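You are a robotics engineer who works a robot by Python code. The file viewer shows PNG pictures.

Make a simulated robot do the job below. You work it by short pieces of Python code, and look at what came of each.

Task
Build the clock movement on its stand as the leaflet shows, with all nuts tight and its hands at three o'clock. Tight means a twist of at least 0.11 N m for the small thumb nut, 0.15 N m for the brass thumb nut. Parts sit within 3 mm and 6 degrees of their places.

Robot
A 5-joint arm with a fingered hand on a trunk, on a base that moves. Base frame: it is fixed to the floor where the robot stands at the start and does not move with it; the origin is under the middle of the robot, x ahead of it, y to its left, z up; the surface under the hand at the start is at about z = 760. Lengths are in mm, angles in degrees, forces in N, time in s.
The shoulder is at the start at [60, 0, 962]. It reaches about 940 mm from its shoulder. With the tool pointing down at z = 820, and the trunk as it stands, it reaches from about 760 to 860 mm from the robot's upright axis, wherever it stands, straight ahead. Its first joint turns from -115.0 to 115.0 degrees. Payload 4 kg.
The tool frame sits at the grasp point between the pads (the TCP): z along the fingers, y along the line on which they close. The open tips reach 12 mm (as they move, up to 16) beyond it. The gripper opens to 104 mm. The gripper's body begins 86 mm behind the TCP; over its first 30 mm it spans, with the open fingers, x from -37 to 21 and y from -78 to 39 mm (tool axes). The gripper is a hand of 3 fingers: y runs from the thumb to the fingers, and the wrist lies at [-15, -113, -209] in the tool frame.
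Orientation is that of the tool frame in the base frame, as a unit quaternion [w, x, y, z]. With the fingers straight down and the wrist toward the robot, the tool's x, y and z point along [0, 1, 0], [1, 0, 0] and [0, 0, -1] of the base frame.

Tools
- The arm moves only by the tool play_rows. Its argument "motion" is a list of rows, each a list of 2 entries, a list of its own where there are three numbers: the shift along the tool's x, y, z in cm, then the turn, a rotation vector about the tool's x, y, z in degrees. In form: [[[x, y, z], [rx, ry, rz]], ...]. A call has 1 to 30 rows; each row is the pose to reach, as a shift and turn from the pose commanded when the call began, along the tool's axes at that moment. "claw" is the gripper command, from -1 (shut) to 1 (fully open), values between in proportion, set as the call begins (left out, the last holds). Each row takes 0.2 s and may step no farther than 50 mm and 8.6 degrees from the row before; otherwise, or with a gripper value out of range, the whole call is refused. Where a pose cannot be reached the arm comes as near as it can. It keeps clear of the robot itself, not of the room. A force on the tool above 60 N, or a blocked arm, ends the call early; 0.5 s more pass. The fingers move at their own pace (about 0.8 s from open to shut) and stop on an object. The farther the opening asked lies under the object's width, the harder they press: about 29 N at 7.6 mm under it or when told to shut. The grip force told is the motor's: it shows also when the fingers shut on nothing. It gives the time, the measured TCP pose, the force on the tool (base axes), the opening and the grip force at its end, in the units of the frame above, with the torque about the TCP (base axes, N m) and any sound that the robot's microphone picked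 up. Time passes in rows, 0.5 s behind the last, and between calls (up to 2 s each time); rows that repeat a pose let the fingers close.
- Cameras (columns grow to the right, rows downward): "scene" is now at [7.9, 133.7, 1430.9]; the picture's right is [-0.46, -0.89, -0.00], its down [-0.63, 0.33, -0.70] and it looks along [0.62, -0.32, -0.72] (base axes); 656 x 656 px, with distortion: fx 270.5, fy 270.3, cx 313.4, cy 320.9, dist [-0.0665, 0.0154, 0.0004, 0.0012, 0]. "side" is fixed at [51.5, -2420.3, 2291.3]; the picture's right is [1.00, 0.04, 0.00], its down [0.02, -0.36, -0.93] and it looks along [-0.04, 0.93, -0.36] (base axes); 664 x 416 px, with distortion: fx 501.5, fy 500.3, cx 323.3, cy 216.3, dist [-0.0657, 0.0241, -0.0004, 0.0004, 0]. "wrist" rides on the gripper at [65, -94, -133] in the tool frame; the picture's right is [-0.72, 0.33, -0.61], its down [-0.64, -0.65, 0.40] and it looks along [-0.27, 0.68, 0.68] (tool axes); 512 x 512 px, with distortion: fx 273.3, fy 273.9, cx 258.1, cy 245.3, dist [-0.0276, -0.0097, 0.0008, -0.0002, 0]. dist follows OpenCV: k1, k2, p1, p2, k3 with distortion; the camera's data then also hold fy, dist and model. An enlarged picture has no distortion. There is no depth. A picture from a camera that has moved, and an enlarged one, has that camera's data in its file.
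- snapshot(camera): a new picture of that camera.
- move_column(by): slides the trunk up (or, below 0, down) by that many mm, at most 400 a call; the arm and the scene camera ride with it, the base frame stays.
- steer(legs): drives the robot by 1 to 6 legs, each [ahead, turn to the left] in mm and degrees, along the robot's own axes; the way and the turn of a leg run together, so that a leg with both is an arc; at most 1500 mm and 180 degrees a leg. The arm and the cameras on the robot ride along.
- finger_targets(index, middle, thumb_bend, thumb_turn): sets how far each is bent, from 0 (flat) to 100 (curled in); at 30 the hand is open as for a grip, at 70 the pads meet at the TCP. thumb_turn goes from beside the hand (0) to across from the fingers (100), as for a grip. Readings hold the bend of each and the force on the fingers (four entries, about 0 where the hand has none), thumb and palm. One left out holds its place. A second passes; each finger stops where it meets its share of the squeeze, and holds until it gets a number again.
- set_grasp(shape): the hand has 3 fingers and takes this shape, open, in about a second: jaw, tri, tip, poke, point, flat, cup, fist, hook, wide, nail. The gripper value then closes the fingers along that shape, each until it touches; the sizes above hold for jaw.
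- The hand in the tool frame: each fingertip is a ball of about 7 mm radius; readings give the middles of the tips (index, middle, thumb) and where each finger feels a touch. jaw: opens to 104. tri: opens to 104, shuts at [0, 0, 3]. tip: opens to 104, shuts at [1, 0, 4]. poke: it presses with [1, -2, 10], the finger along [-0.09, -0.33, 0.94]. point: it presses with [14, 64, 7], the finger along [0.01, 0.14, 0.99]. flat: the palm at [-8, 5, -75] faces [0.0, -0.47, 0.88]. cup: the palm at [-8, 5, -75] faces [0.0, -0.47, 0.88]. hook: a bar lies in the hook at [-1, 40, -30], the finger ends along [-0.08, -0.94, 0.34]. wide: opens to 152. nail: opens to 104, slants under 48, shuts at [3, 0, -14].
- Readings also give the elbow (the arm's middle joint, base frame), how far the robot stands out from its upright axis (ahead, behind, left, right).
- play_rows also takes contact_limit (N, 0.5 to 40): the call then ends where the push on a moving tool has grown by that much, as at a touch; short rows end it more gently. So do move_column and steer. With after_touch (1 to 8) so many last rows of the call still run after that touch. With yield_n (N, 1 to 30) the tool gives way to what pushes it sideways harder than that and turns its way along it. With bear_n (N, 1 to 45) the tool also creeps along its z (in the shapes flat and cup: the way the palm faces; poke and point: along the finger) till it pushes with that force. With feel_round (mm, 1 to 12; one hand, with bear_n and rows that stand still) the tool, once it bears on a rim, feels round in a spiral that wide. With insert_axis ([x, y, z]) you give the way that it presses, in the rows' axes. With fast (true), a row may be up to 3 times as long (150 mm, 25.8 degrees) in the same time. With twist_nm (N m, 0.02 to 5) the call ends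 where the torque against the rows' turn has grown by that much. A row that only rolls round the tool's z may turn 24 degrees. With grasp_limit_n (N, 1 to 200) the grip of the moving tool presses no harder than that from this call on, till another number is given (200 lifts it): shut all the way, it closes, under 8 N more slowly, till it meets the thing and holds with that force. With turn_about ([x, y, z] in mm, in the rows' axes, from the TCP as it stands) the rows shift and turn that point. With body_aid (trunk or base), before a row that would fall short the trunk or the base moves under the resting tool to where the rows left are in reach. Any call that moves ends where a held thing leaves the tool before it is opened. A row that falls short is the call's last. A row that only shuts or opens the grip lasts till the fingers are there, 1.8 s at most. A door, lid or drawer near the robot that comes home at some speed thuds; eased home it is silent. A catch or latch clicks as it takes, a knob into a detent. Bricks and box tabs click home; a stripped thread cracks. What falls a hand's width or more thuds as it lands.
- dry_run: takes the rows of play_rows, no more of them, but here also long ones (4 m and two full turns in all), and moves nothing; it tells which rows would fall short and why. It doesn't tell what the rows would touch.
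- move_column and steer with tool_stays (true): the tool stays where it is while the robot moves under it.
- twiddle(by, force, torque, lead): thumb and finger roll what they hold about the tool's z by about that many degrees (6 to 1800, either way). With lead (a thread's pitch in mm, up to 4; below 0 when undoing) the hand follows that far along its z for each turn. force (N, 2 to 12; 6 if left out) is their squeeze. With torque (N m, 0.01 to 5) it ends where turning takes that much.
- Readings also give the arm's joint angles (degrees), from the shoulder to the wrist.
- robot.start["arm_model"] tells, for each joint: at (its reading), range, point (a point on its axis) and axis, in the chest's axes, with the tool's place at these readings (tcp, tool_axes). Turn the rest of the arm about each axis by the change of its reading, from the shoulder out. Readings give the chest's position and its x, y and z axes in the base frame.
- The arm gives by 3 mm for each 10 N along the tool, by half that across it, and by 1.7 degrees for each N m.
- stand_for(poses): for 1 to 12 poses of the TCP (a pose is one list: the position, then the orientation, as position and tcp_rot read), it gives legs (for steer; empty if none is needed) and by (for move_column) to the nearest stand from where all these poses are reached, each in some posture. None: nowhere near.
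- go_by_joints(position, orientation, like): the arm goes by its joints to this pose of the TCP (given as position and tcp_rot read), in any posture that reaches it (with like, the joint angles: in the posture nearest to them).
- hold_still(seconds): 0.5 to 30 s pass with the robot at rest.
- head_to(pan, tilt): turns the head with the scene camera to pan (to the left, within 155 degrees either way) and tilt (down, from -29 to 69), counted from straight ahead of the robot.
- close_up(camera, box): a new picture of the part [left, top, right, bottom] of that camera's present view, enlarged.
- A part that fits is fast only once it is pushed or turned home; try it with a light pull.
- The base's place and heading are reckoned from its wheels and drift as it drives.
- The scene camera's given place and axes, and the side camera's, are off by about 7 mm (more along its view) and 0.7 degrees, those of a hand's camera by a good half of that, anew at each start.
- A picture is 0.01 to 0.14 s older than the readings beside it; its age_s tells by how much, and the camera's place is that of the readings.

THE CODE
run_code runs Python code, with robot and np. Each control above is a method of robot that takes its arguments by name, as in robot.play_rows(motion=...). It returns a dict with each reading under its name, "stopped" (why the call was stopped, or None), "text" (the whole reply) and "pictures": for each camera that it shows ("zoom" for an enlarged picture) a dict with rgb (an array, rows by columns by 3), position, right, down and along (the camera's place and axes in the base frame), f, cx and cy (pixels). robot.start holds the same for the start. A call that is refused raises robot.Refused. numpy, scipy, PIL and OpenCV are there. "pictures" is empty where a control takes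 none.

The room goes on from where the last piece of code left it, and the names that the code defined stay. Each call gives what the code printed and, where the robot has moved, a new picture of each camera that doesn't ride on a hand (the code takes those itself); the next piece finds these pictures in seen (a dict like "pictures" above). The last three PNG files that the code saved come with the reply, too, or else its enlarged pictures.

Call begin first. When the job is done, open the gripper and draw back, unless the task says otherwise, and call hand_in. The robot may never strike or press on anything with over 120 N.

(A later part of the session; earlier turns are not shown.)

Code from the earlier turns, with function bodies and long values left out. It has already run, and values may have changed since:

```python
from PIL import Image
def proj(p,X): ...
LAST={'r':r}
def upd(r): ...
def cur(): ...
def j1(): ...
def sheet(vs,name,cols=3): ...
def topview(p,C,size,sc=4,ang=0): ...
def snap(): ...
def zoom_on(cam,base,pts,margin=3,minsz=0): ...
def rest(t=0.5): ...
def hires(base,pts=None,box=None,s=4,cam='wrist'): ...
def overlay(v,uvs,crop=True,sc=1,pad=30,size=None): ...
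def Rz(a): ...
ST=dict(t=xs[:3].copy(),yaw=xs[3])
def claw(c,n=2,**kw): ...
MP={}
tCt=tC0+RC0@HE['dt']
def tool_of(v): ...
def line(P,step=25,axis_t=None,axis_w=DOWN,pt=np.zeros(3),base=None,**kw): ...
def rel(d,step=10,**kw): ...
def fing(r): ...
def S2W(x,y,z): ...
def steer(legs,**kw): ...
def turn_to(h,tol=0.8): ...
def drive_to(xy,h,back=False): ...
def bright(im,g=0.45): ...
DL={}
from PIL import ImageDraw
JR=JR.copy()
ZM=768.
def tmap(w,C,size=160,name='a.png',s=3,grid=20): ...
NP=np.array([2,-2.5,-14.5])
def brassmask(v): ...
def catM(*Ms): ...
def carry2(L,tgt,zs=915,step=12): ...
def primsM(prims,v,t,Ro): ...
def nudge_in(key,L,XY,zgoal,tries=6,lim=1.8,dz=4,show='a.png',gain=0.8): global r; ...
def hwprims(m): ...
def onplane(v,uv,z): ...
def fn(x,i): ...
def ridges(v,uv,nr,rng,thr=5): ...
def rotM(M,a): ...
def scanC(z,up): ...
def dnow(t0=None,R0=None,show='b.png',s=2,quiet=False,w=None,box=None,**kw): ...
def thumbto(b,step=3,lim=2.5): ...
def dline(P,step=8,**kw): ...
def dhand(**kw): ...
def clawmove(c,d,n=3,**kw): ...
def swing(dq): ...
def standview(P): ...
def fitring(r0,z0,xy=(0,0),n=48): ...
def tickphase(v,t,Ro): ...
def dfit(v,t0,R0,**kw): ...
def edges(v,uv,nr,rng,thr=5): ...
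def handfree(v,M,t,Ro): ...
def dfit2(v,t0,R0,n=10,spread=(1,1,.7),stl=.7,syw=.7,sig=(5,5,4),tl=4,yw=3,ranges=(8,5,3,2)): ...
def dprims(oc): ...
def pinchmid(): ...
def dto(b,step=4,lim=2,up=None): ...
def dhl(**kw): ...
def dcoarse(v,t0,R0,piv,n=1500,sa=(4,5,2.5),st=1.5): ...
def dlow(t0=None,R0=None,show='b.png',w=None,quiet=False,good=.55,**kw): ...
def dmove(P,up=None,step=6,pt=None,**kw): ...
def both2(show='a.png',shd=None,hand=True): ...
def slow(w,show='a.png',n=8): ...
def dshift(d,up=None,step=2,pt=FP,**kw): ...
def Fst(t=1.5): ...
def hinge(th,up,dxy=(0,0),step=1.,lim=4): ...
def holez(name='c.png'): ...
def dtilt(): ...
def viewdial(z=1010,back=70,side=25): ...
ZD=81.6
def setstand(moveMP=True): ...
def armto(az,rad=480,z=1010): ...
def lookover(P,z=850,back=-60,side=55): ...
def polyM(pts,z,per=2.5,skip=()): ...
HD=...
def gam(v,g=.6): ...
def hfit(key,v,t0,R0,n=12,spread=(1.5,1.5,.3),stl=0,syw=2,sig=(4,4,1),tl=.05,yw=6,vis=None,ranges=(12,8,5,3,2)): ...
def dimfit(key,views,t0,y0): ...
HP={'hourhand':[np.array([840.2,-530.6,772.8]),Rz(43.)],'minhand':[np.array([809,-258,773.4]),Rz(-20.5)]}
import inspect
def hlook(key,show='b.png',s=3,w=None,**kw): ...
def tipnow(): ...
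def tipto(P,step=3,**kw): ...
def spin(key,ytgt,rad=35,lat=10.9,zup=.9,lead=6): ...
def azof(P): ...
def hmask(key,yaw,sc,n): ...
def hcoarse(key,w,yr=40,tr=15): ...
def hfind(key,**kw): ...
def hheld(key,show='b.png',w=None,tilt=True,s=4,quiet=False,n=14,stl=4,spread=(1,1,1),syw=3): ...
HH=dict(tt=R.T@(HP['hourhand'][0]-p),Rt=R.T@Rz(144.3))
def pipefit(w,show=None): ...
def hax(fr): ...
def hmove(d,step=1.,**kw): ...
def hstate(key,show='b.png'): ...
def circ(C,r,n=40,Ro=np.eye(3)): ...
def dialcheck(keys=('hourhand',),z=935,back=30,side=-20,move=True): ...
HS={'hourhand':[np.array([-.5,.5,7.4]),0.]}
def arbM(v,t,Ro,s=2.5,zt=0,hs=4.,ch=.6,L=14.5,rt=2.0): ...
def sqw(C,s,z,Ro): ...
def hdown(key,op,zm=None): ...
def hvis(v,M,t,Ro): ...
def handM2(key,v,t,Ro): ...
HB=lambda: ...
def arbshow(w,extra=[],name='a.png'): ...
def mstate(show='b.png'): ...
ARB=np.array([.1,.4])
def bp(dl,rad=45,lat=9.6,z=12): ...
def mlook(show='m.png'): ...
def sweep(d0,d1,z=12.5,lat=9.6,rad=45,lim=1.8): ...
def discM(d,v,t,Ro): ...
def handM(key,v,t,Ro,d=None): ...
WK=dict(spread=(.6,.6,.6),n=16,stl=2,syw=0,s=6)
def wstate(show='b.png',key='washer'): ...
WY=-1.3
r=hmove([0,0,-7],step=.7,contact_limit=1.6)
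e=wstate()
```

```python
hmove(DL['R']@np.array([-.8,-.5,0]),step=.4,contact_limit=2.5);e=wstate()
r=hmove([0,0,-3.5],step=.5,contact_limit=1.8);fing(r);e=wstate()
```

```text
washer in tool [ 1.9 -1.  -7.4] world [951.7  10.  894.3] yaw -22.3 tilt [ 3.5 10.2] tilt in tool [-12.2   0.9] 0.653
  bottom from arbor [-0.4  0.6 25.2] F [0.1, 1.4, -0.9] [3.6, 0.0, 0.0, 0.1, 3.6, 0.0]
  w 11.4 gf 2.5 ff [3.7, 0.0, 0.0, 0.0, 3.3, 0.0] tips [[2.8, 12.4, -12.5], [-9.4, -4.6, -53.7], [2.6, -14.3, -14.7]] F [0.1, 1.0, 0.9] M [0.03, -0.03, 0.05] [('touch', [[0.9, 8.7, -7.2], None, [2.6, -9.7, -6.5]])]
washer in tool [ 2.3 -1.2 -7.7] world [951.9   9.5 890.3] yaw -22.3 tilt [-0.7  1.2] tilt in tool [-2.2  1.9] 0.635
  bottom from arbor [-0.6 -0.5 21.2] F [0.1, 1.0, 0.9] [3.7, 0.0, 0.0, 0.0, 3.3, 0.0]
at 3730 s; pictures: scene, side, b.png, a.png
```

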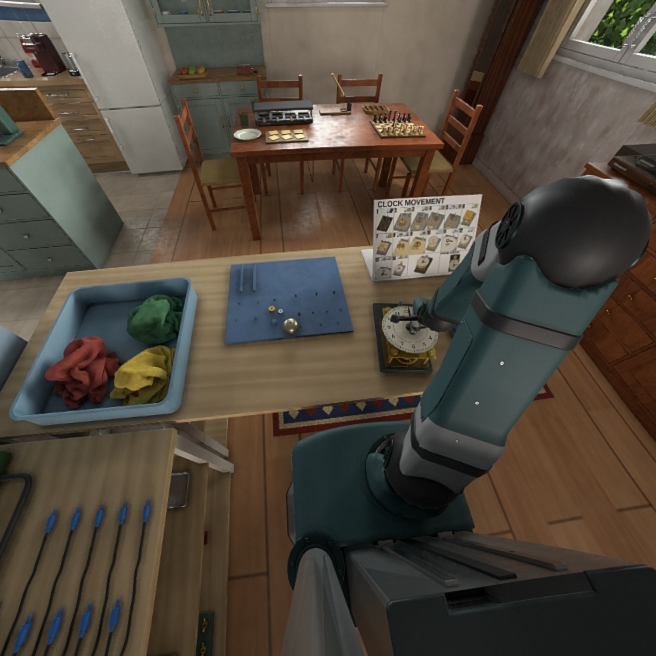

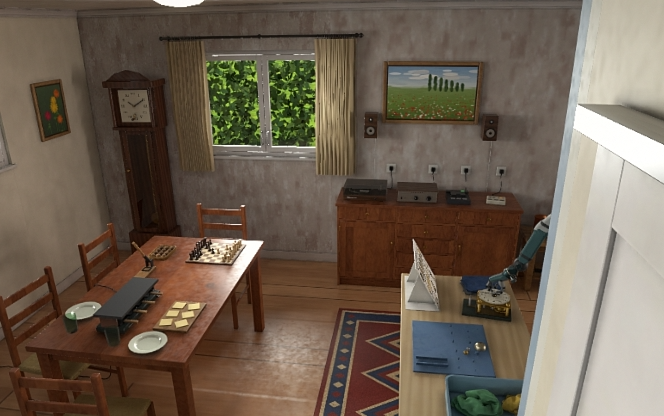

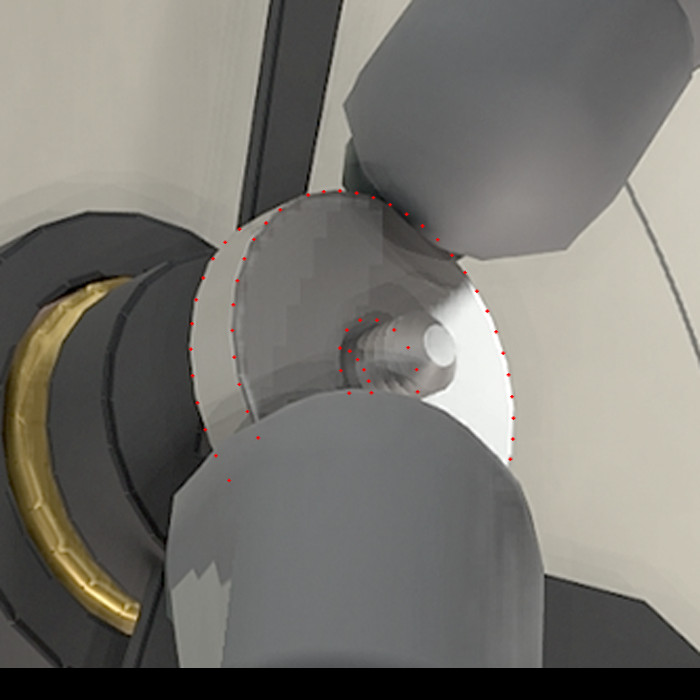

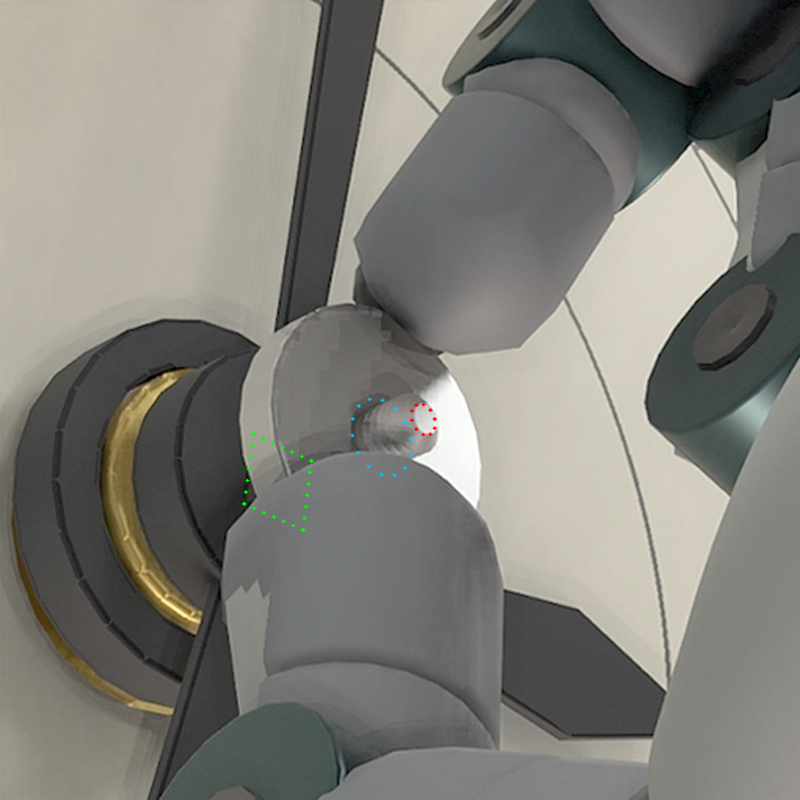

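```python
r=hmove(DL['R']@np.array([.2,.2,-7.5]),step=.6,contact_limit=1.8);fing(r);e=wstate()
if e[2]<17:
    r=claw(-.45,5,grasp_limit_n=200);rel([0,0,32],step=5,contact_limit=3)
    HS['minhand']=[np.array([.1,.4,14.6]),87.6]
    d=ST['t'][:2]-j1()[:2];d/=np.linalg.norm(d);n=np.array([d[1],-d[0]]);line([*(ST['t'][:2]+0*d+32*n),902],step=8,contact_limit=2)
    w=snap();dnow(w=w,show=None,quiet=True,n=8,spread=(1,1,1),stl=.3,syw=1,tl=1,sig=(10,10,3),ranges=(9,5,3,2))
    HP['washer']=[DL['t']+DL['R']@[.1,.4,18.1],np.eye(3)];hlook('washer',w=w,s=6,sig=(1,1,3),syw=0,yw=.01,spread=(.4,.4,.7),stl=1,tl=3);print(((HP['washer'][0]-DL['t'])@DL['R']).round(1))
    Image.fromarray(bright(DL['v']['rgb'],.8)).save('a.png')
```

```text
STOP: stopped in row 3: the force on the tool changed by as much as was asked; the commanded pose now lies on the row's line, as far along as the tool got
  w 11.3 gf 2.6 ff [3.5, 0.0, 0.1, 0.0, 4.3, 0.0] tips [[2.8, 12.4, -12.5], [-9.4, -4.6, -53.7], [2.6, -14.3, -14.7]] F [1.2, 1.0, 0.3] M [0.01, -0.03, -0.01] [('touch', [[1.6, 8.9, -6.5], None, [2.5, -9.6, -8.3]])]
washer in tool [ 2.1 -1.2 -7.6] world [951.3   9.6 888.9] yaw -22.3 tilt [-0.8  1.3] tilt in tool [-2.2  2. ] 0.606
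  bottom from arbor [-0.7  0.3 20. ] F [1.2, 1.0, 0.3] [3.5, 0.0, 0.1, 0.0, 4.3, 0.0]
at 3732 s; pictures: scene, side, b.png, a.png
```

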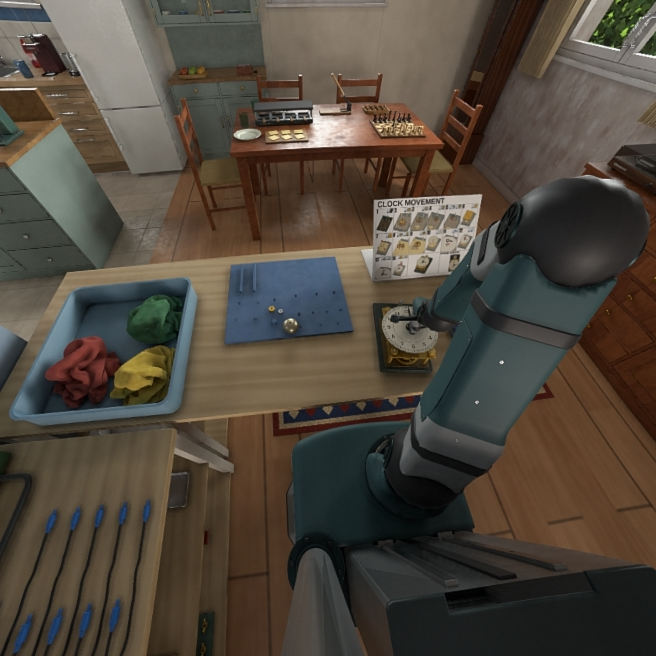

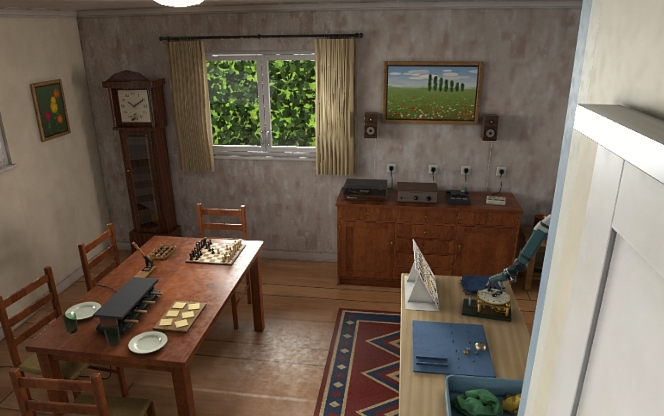

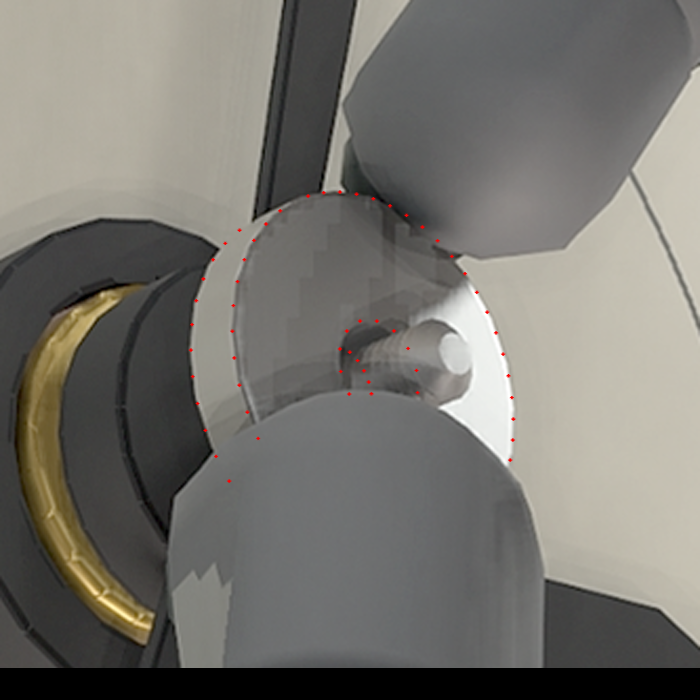

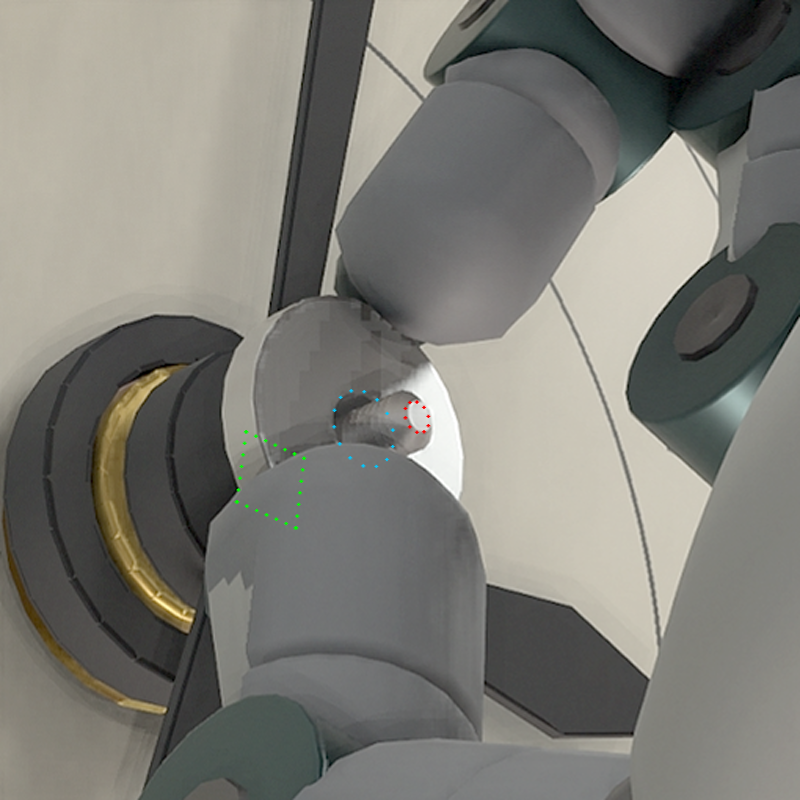

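```python
hmove([.35,.35,0],step=.5)
r=hmove([0,0,-6.2],step=.6,contact_limit=2.8);fing(r);e=wstate()
if e[2]<17:
    r=claw(-.45,5,grasp_limit_n=200);rel([0,0,32],step=5,contact_limit=3)
    d=ST['t'][:2]-j1()[:2];d/=np.linalg.norm(d);n=np.array([d[1],-d[0]]);line([*(ST['t'][:2]+0*d+32*n),902],step=8,contact_limit=2)
    w=snap();dnow(w=w,show=None,quiet=True,n=8,spread=(1,1,1),stl=.3,syw=1,tl=1,sig=(10,10,3),ranges=(9,5,3,2))
    HP['washer']=[DL['t']+DL['R']@[.1,.4,18.1],np.eye(3)];hlook('washer',w=w,s=6,sig=(1,1,3),syw=0,yw=.01,spread=(.4,.4,.7),stl=1,tl=3);print(((HP['washer'][0]-DL['t'])@DL['R']).round(1))
    Image.fromarray(bright(DL['v']['rgb'],.8)).save('a.png')
```

```text
w 11.0 gf 3.1 ff [4.1, 0.0, 0.0, 0.0, 4.8, 0.0] tips [[2.8, 12.4, -12.5], [-9.4, -4.6, -53.7], [2.3, -16.0, -14.2]] F [0.6, -0.3, 1.6] M [-0.03, -0.04, 0.02] [('touch', [[0.2, 7.4, -8.1], None, [3.4, -11.1, -6.6]])]
washer in tool [ 2.8 -2.2 -7.9] world [951.9   9.4 884.2] yaw -22.3 tilt [2.5 0.2] tilt in tool [-2.5 -2. ] 0.534
  bottom from arbor [-0.1  0.5 13.7] F [0.6, -0.3, 1.6] [4.1, 0.0, 0.0, 0.0, 4.8, 0.0]
washer [952.6  10.7 884. ] yaw -0.0 tilt [-0.3 -0.1] 0.672
[-0.5  0.3 18. ]
at 3740 s; pictures: scene, side, b.png, a.png
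```

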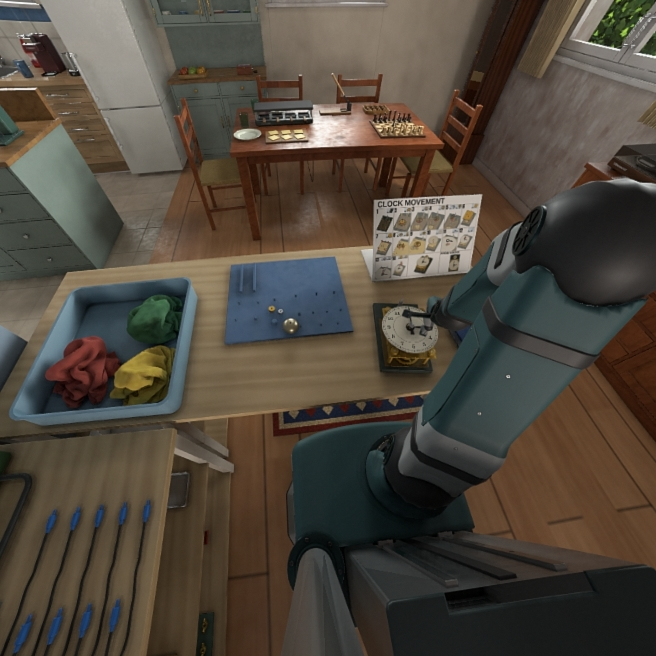

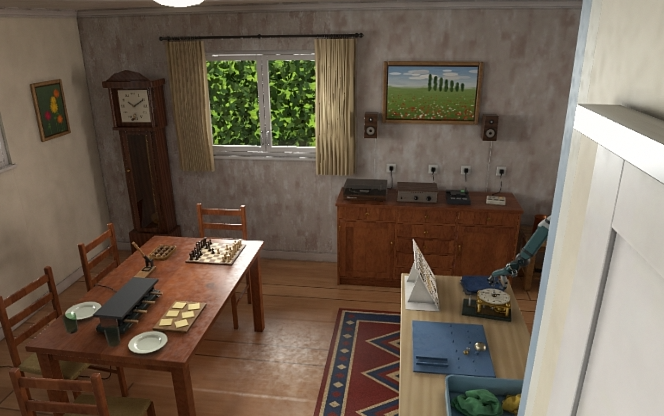

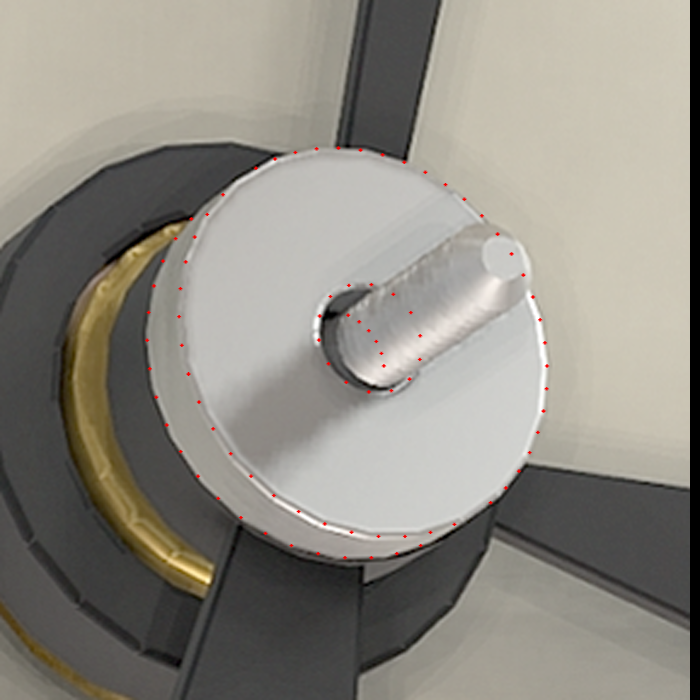

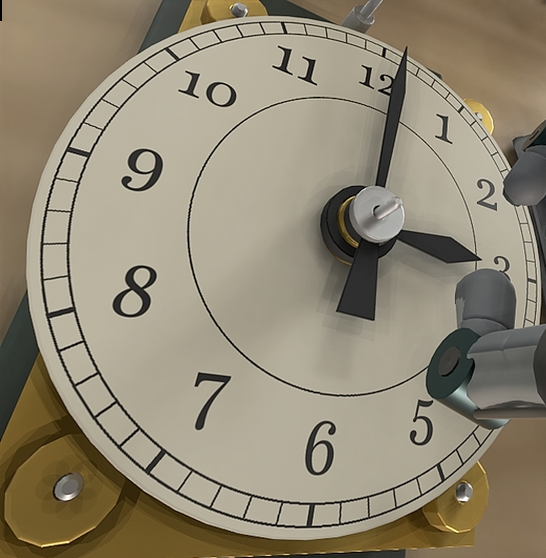

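```python
p,R=cur();line([p[0],p[1],935],step=10);line([900,-150,935],step=20)
lookover(np.array([820,-395,770.]),z=880,back=5,side=45)
w=snap();tmap(w,[820,-395,768],size=180,name='a.png')
Image.fromarray(w['rgb']).resize((900,900)).save('w.png')
print({k:MP[k].round(1) for k in('n5','snut','bell')},ZM)
```

```text
{'n5': array([ 782.7, -422.8,  776.7]), 'snut': array([ 797.8, -392.4,  779.1]), 'bell': array([ 857.7, -358.9,  790.4])} 768.0
at 3747 s; pictures: scene, side, a.png, w.png
```

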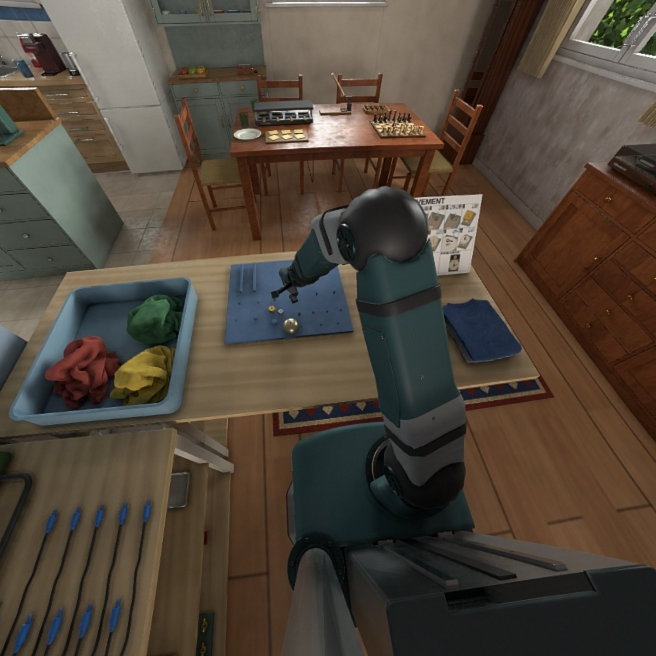

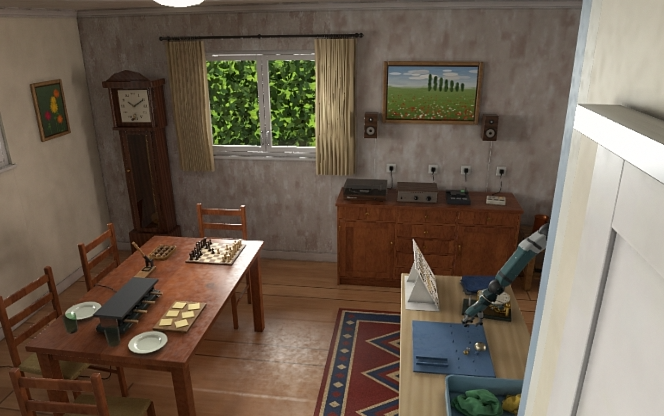

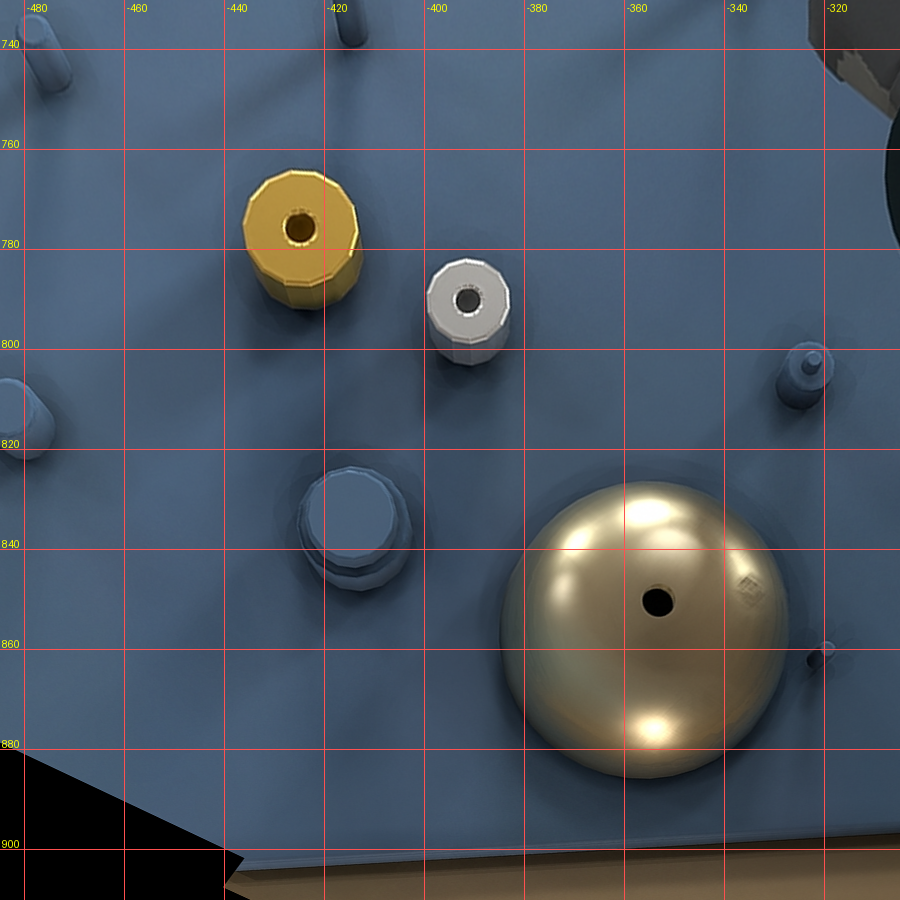

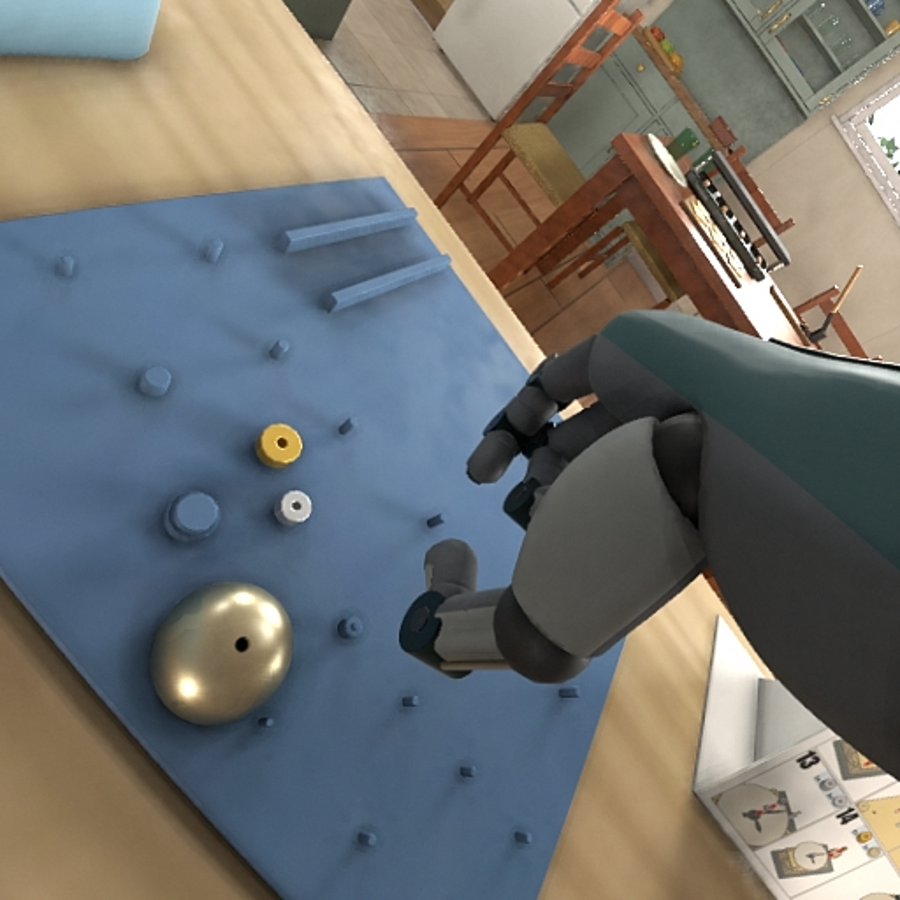

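```python
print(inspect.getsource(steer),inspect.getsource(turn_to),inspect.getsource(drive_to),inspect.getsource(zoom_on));print(JR)
r=upd(robot.head_to(pan=-55,tilt=50));s=robot.snapshot(camera='scene')['pictures']['scene'];S1=s
Image.fromarray(s['rgb']).resize((984,984)).save('s.png')
def smap(s,C,size,name,grid=100):
    C=np.array(C,float);sc=900/size;im,f=topview(s,C,size,sc=sc);im=Image.fromarray(im.astype(np.uint8));d=ImageDraw.Draw(im)
    for x in range(int(C[0]-size/2)//grid*grid,int(C[0]+size/2)+1,grid):
        yy=(x-C[0])*sc+449.5;d.line([(0,yy),(900,yy)],fill=(255,80,80));d.text((2,yy-11),str(x),fill='yellow')
    for y in range(int(C[1]-size/2)//grid*grid,int(C[1]+size/2)+1,grid):
        xx=(y-C[1])*sc+449.5;d.line([(xx,0),(xx,900)],fill=(255,80,80));d.text((xx+2,2),str(y),fill='yellow')
    im.save(name)
smap(s,[850,150,758.5],800,'a.png',50);smap(s,[1200,800,0],2400,'b.png',200)
```

```text
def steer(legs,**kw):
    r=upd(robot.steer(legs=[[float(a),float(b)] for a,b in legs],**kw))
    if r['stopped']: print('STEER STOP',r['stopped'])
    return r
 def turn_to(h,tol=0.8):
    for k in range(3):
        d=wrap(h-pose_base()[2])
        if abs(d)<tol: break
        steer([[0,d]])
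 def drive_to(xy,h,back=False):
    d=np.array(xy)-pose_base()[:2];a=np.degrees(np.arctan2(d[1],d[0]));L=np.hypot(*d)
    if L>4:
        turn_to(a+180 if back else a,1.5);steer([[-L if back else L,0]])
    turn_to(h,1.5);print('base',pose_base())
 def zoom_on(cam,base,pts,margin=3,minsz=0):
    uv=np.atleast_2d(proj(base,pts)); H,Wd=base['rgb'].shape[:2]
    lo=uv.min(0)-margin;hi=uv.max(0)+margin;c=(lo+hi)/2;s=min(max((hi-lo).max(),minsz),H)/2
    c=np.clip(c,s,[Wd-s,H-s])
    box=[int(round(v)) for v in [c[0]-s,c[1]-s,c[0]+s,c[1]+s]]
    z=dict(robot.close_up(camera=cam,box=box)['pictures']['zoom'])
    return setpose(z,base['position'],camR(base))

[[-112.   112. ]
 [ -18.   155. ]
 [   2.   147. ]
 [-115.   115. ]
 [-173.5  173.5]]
at 3748 s; pictures: scene, side, s.png, a.png, b.png
```

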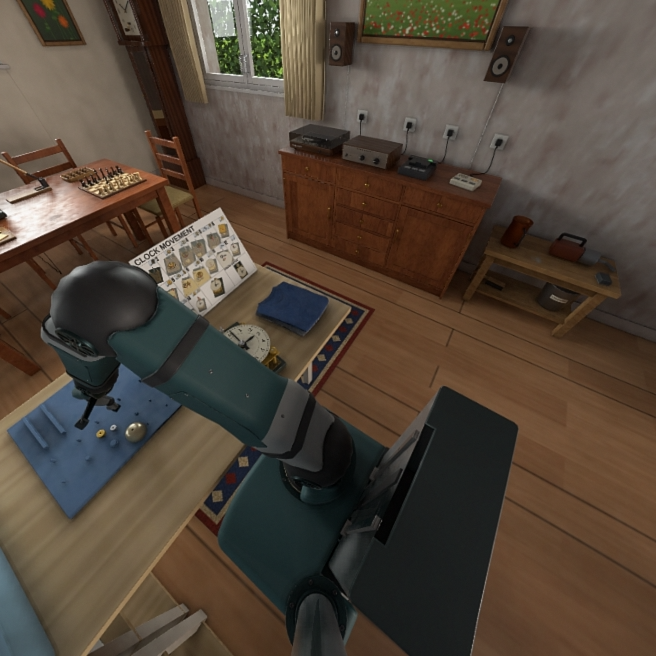

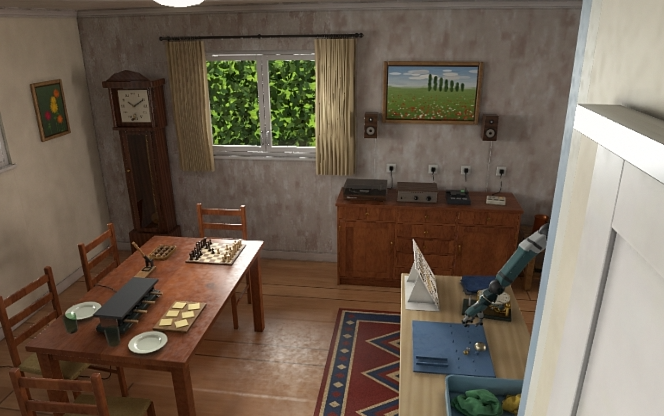

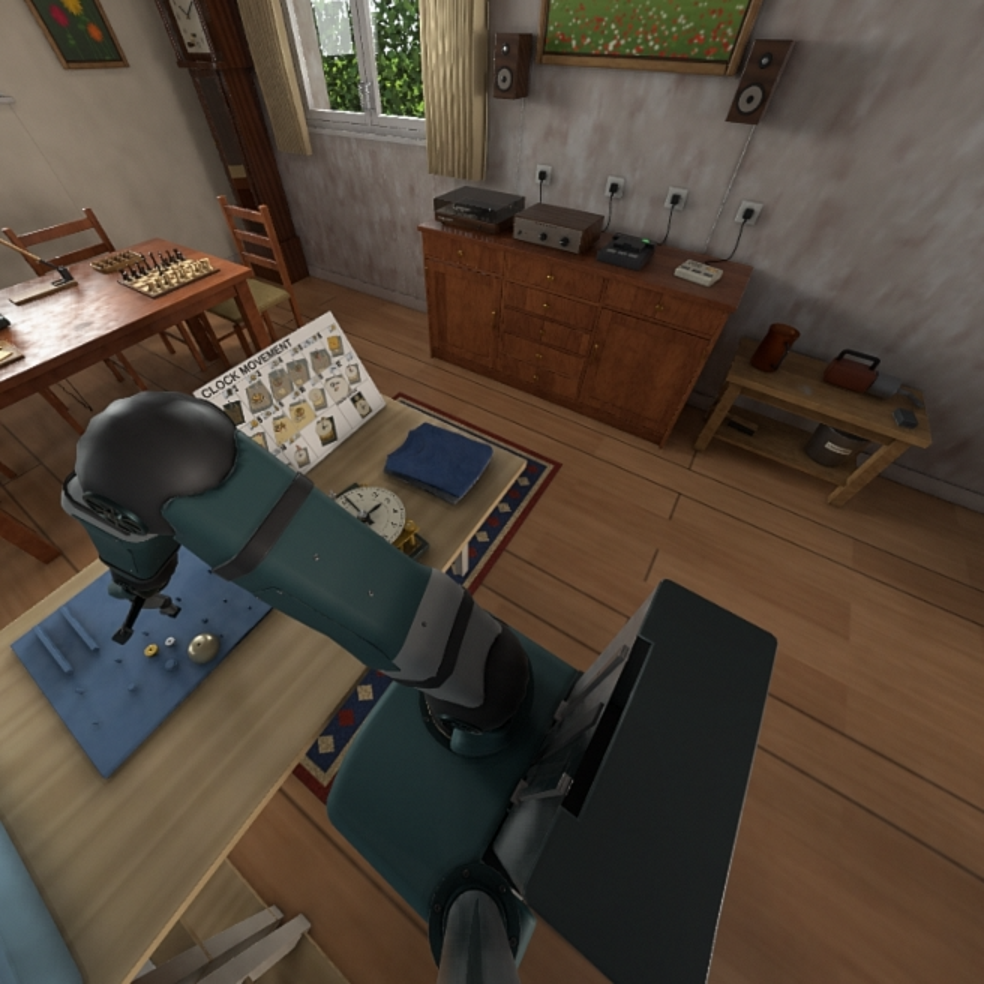

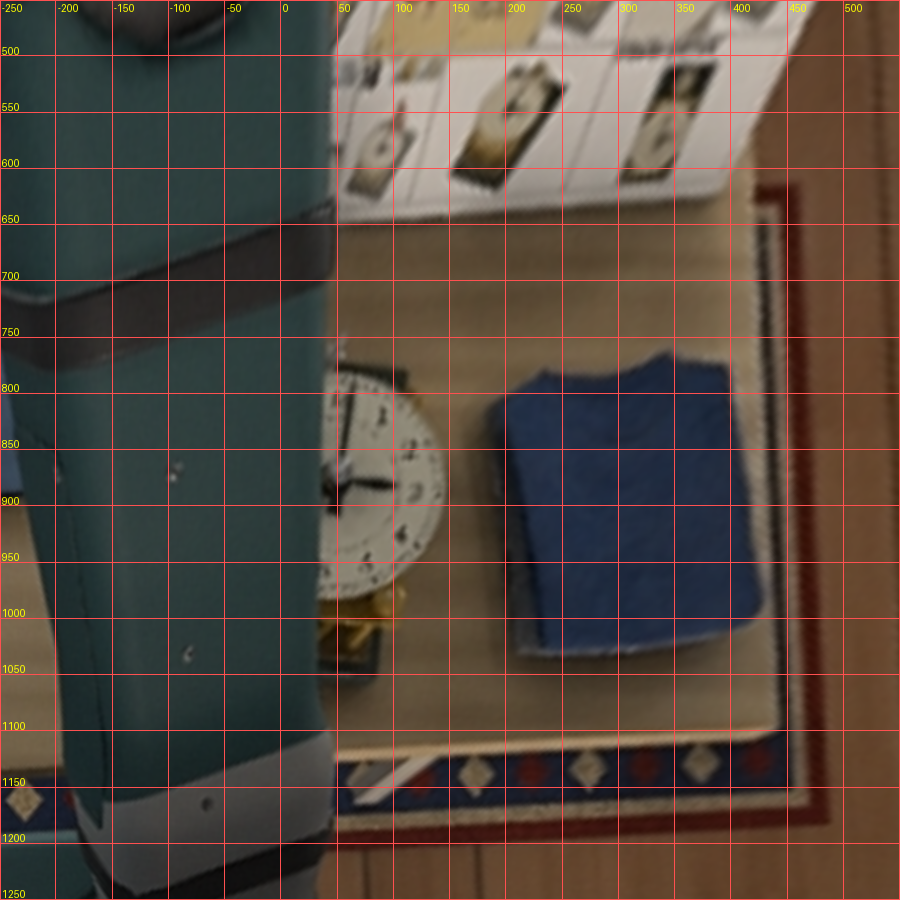

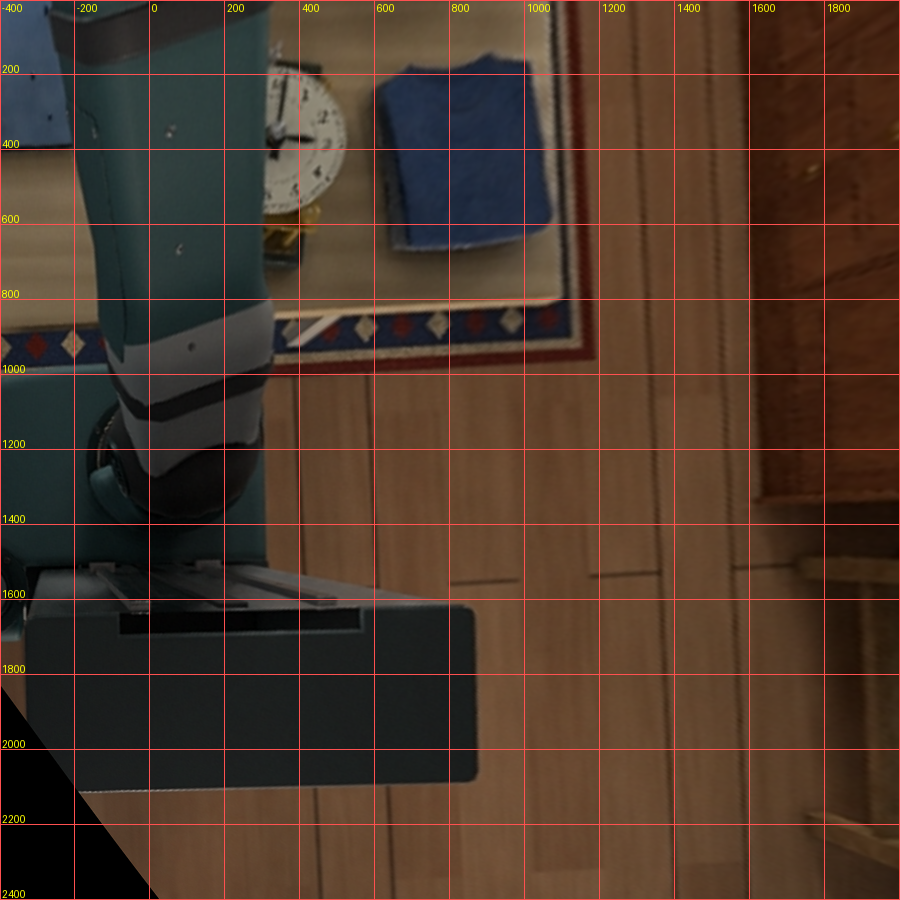

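```python
r=upd(robot.head_to(pan=-5,tilt=55))
B=np.array([856.5,-356,767.7])
v=hires(w,[B+[a,b,c] for a in(-34,34) for b in(-34,34) for c in(0,26)],s=4);VB=[v]
lookover(B,z=850,back=-75,side=-10)
w=snap();v2=hires(w,[B+[a,b,c] for a in(-34,34) for b in(-34,34) for c in(0,26)],s=5);VB.append(v2)
def domepts(B,R=28.5,H=23,n=7): return np.vstack([circ(B+[0,0,H*np.sin(a)],R*np.cos(a),36) for a in np.linspace(0,1.35,n)])
sheet([overlay(gam(u,.7),proj(u,domepts(B)),size=700,pad=40) for u in VB],'a.png',2);print((w['position']-B).round())
```

```text
[ 50. -64. 212.]
at 3751 s; pictures: scene, side, a.png
```

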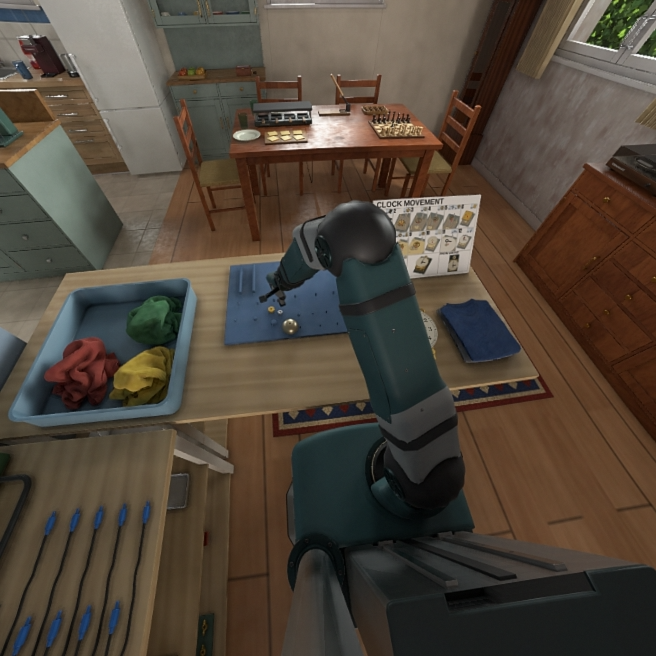

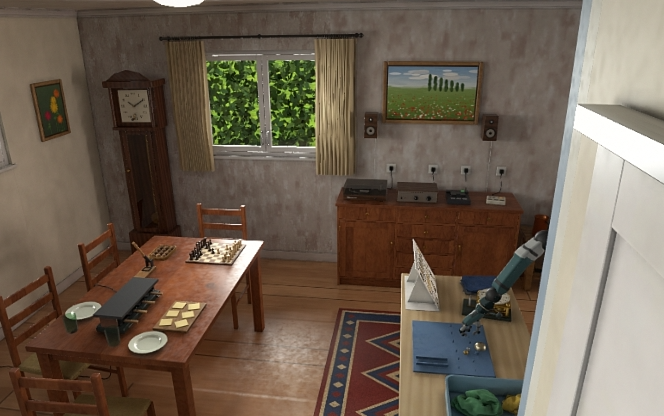

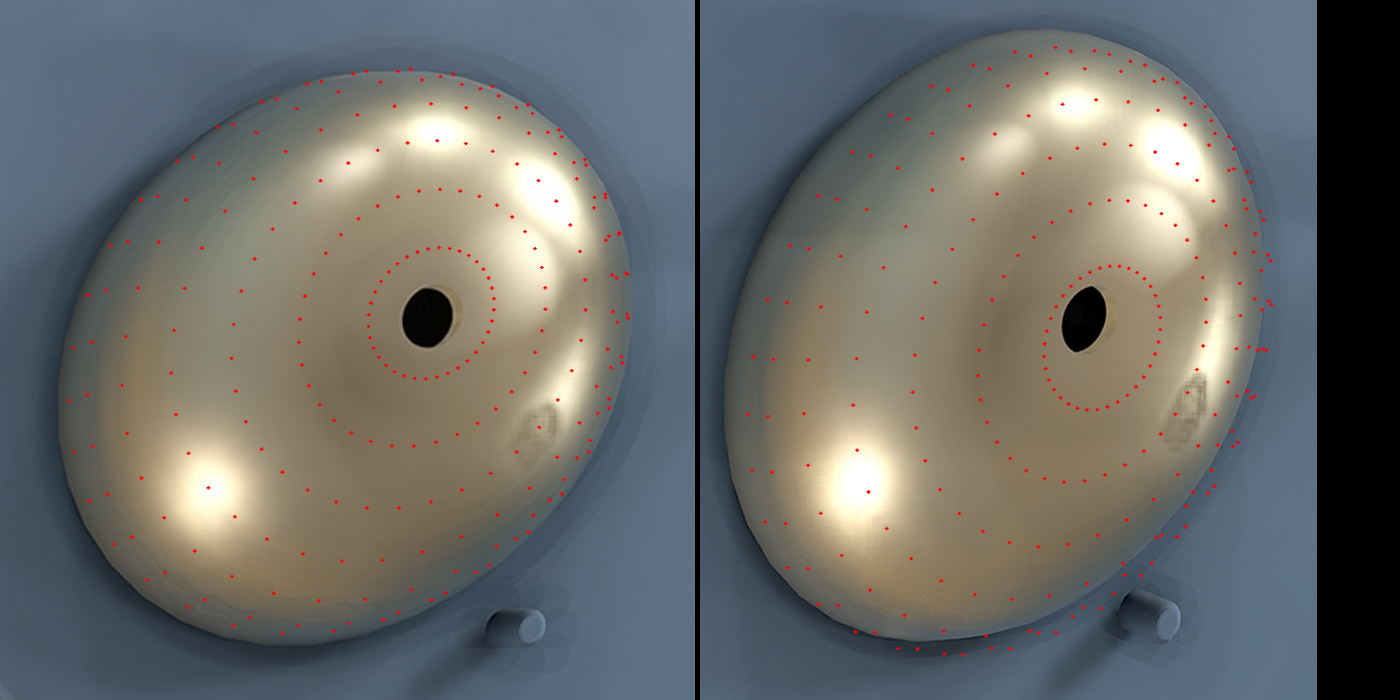

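```python
HD['bell']=dict(R=29.,h=24.,sk=0.,ri=3.,pts=[(31,0),(0,31),(-31,0),(0,-31),(22,22),(-22,22),(22,-22),(-22,-22)])
def bellM(d,v,t,Ro):
    R_,H,sk=d['R'],d['h'],d['sk'];S=np.array([R_,R_,H-sk]);c=np.array([0,0,-(H-sk)]);oc=(Ro.T@(v['position']-t)-c)/S;L=np.linalg.norm(oc);u=oc/L
    e1=np.cross(u,[0,0,1.]);e1/=np.linalg.norm(e1);e2=np.cross(u,e1);a=np.linspace(0,2*np.pi,72,endpoint=False);rr=np.sqrt(1-1/L**2)
    P=u/L+rr*(np.outer(np.cos(a),e1)+np.outer(np.sin(a),e2));T=(np.outer(-np.sin(a),e1)+np.outer(np.cos(a),e2))*S;k=P[:,2]>.06;T/=np.linalg.norm(T,axis=1)[:,None]
    return catM((P[k]*S+c,T[k]),primsM([('near',0,0,-H+.2,R_,30,72),('near',0,0,-.15,d['ri'],8,70),('far',0,0,-d.get('th',2.),d['ri'],8,55)],v,t,Ro))
def handM(key,v,t,Ro,d=None):
    return bellM(HD[key],v,t,Ro) if key=='bell' else discM(HD[key],v,t,Ro) if key=='washer' else handM2(key,v,t,Ro)
VG=[gam(u,.7) for u in VB];res=[]
for R_ in(28,28.5,29,29.5):
  for H in(22,23,24,25,26):
    for sk in (0,3):
      HD['bell'].update(R=R_,h=H,sk=sk);s=[];ts=[]
      for u in VG:
        t,Ro,info=hfit('bell',u,B+[0,0,H],np.eye(3),n=5,spread=(1,1,.1),syw=0,yw=.01,sig=(4,4,.4));s.append(info['score']);ts.append(t.round(1))
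      res.append((np.mean(s),R_,H,sk,s,ts))
res.sort(key=lambda a:-a[0])
for a in res[:8]: print(a)
_,R_,H,sk,_,ts=res[0];HD['bell'].update(R=R_,h=H,sk=sk)
sheet([overlay(u,hfit('bell',u,t,np.eye(3),n=3,spread=(.3,.3,.1),syw=0,yw=.01,sig=(4,4,.4))[2]['uv'],size=700,pad=40) for u,t in zip(VG,ts)],'a.png',2)
```

```text
(np.float64(0.5675), 29, 24, 0, [0.642, 0.493], [array([ 857.1, -355.9,  791.9]), array([ 856.9, -358.5,  791. ])])
(np.float64(0.5599999999999999), 29, 26, 0, [0.691, 0.429], [array([ 857. , -355.8,  793.1]), array([ 856.8, -358.4,  792.5])])
(np.float64(0.534), 29, 25, 0, [0.629, 0.439], [array([ 857.1, -355.8,  792.5]), array([ 856.8, -358.5,  791.6])])
(np.float64(0.525), 28.5, 24, 3, [0.639, 0.411], [array([ 857.8, -356.1,  792.6]), array([ 857.4, -358.9,  791.5])])
(np.float64(0.5145), 29, 22, 0, [0.609, 0.42], [array([ 857.2, -355.9,  790.7]), array([ 857. , -358.7,  790. ])])
(np.float64(0.5105), 28.5, 25, 3, [0.604, 0.417], [array([ 857.7, -356. ,  793.2]), array([ 857.4, -358.8,  792.2])])
(np.float64(0.5085), 28.5, 26, 3, [0.631, 0.386], [array([ 857.6, -356.1,  793.7]), array([ 857.2, -359. ,  792.5])])
(np.float64(0.5045), 29, 23, 0, [0.609, 0.4], [array([ 857.2, -355.9,  791.3]), array([ 856.9, -358.6,  790.3])])
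at 3751 s; pictures: a.png
```

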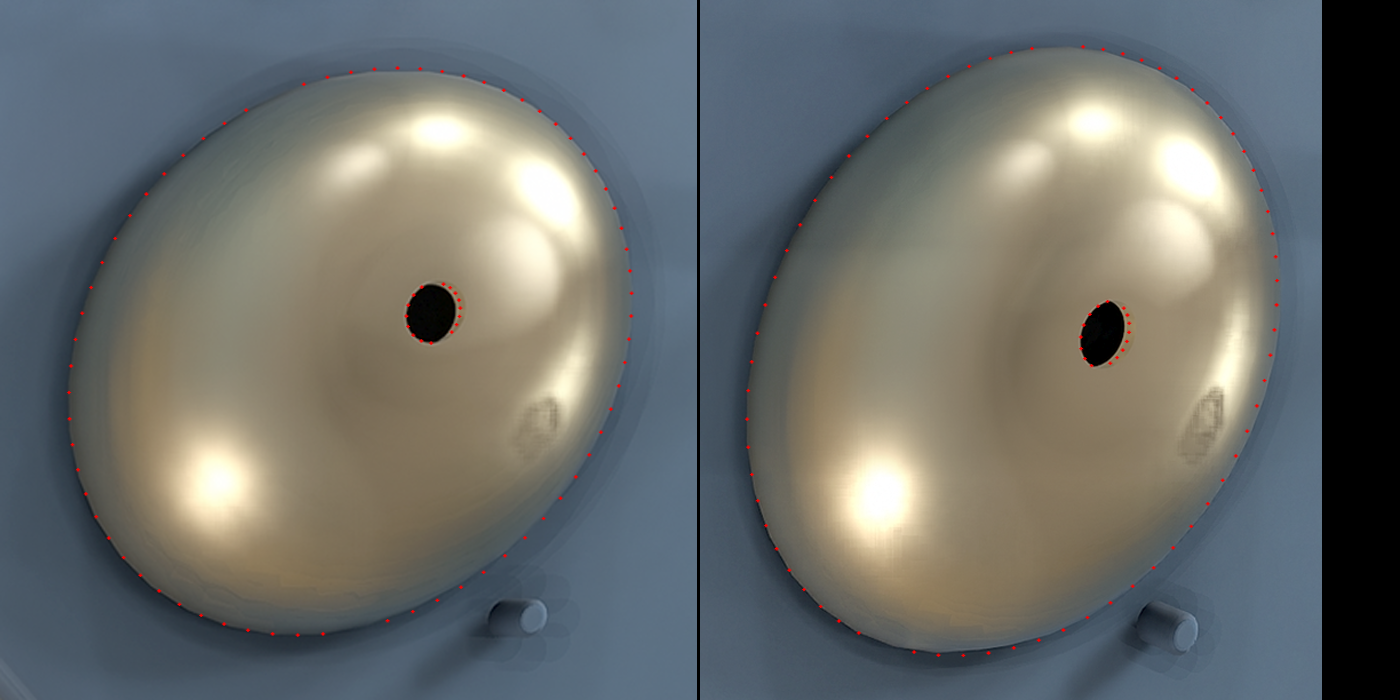

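```python
HD['bell'].update(R=29.,h=24.,sk=0.,th=1.6);HP['bell']=[np.array([857,-357,791.7]),np.eye(3)]
line([857,-357,860],step=12)
r=upd(robot.set_grasp(shape='tri'))
for op in(52,72): r=claw(op/52-1,4,grasp_limit_n=200);fing(r)
TRP=np.array([-.3,.5,3.2])
line([857,-357,810],pt=TRP,step=10,contact_limit=3);line([857,-357,792],pt=TRP,step=4,contact_limit=2)
def bvis(v,M,t,Ro):
    X=t+M[0]@Ro.T;p,R=tool_of(v);T=np.array(LAST['r']['fingertips']);o=v['position'];d=X-o;L=np.linalg.norm(d,axis=1);d/=L[:,None];ok=np.ones(len(X),bool);Th=T[2]
    base=np.array([-3,-30,-66.])
    for s,rad in [(0,8.5),(.15,9.5),(.3,12),(.45,12),(.6,13),(.75,14),(1,24)]:
        c=Th+(base-Th)*s+np.array([0,-10,0])*np.sin(np.pi*s);ok&=np.linalg.norm(np.cross(p+R@c-o,d),axis=1)>rad
    return M[0][ok],M[1][ok]
w=snap();hlook('bell',w=w,s=4,vis=bvis,sig=(3,3,.4),syw=0,yw=.01);p,R=tool_of(w);print('in tool',(R.T@(HP['bell'][0]-p)).round(1))
```

```text
w 51.8 gf 0.0 ff [0.0, 0.0, 0.0, 0.0, 0.0, 0.0] tips [[9.1, 32.7, 4.0], [-9.2, 33.6, 3.1], [-0.5, -34.1, 3.4]] F [-1.0, 0.7, 0.7] M [-0.02, 0.01, -0.01] []
  w 71.0 gf 0.0 ff [0.0, 0.1, 0.1, 0.0, 0.0, 0.0] tips [[8.8, 42.6, 3.8], [-9.4, 41.7, 3.0], [0.0, -44.1, 2.0]] F [0.4, -0.5, 0.1] M [0.04, -0.02, 0.0] []
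bell [ 857.7 -357.5  791.1] yaw 0.0 tilt [ 0. -0.] 0.427
in tool [0.8 0.5 4.4]
at 3761 s; pictures: scene, side, b.png
```

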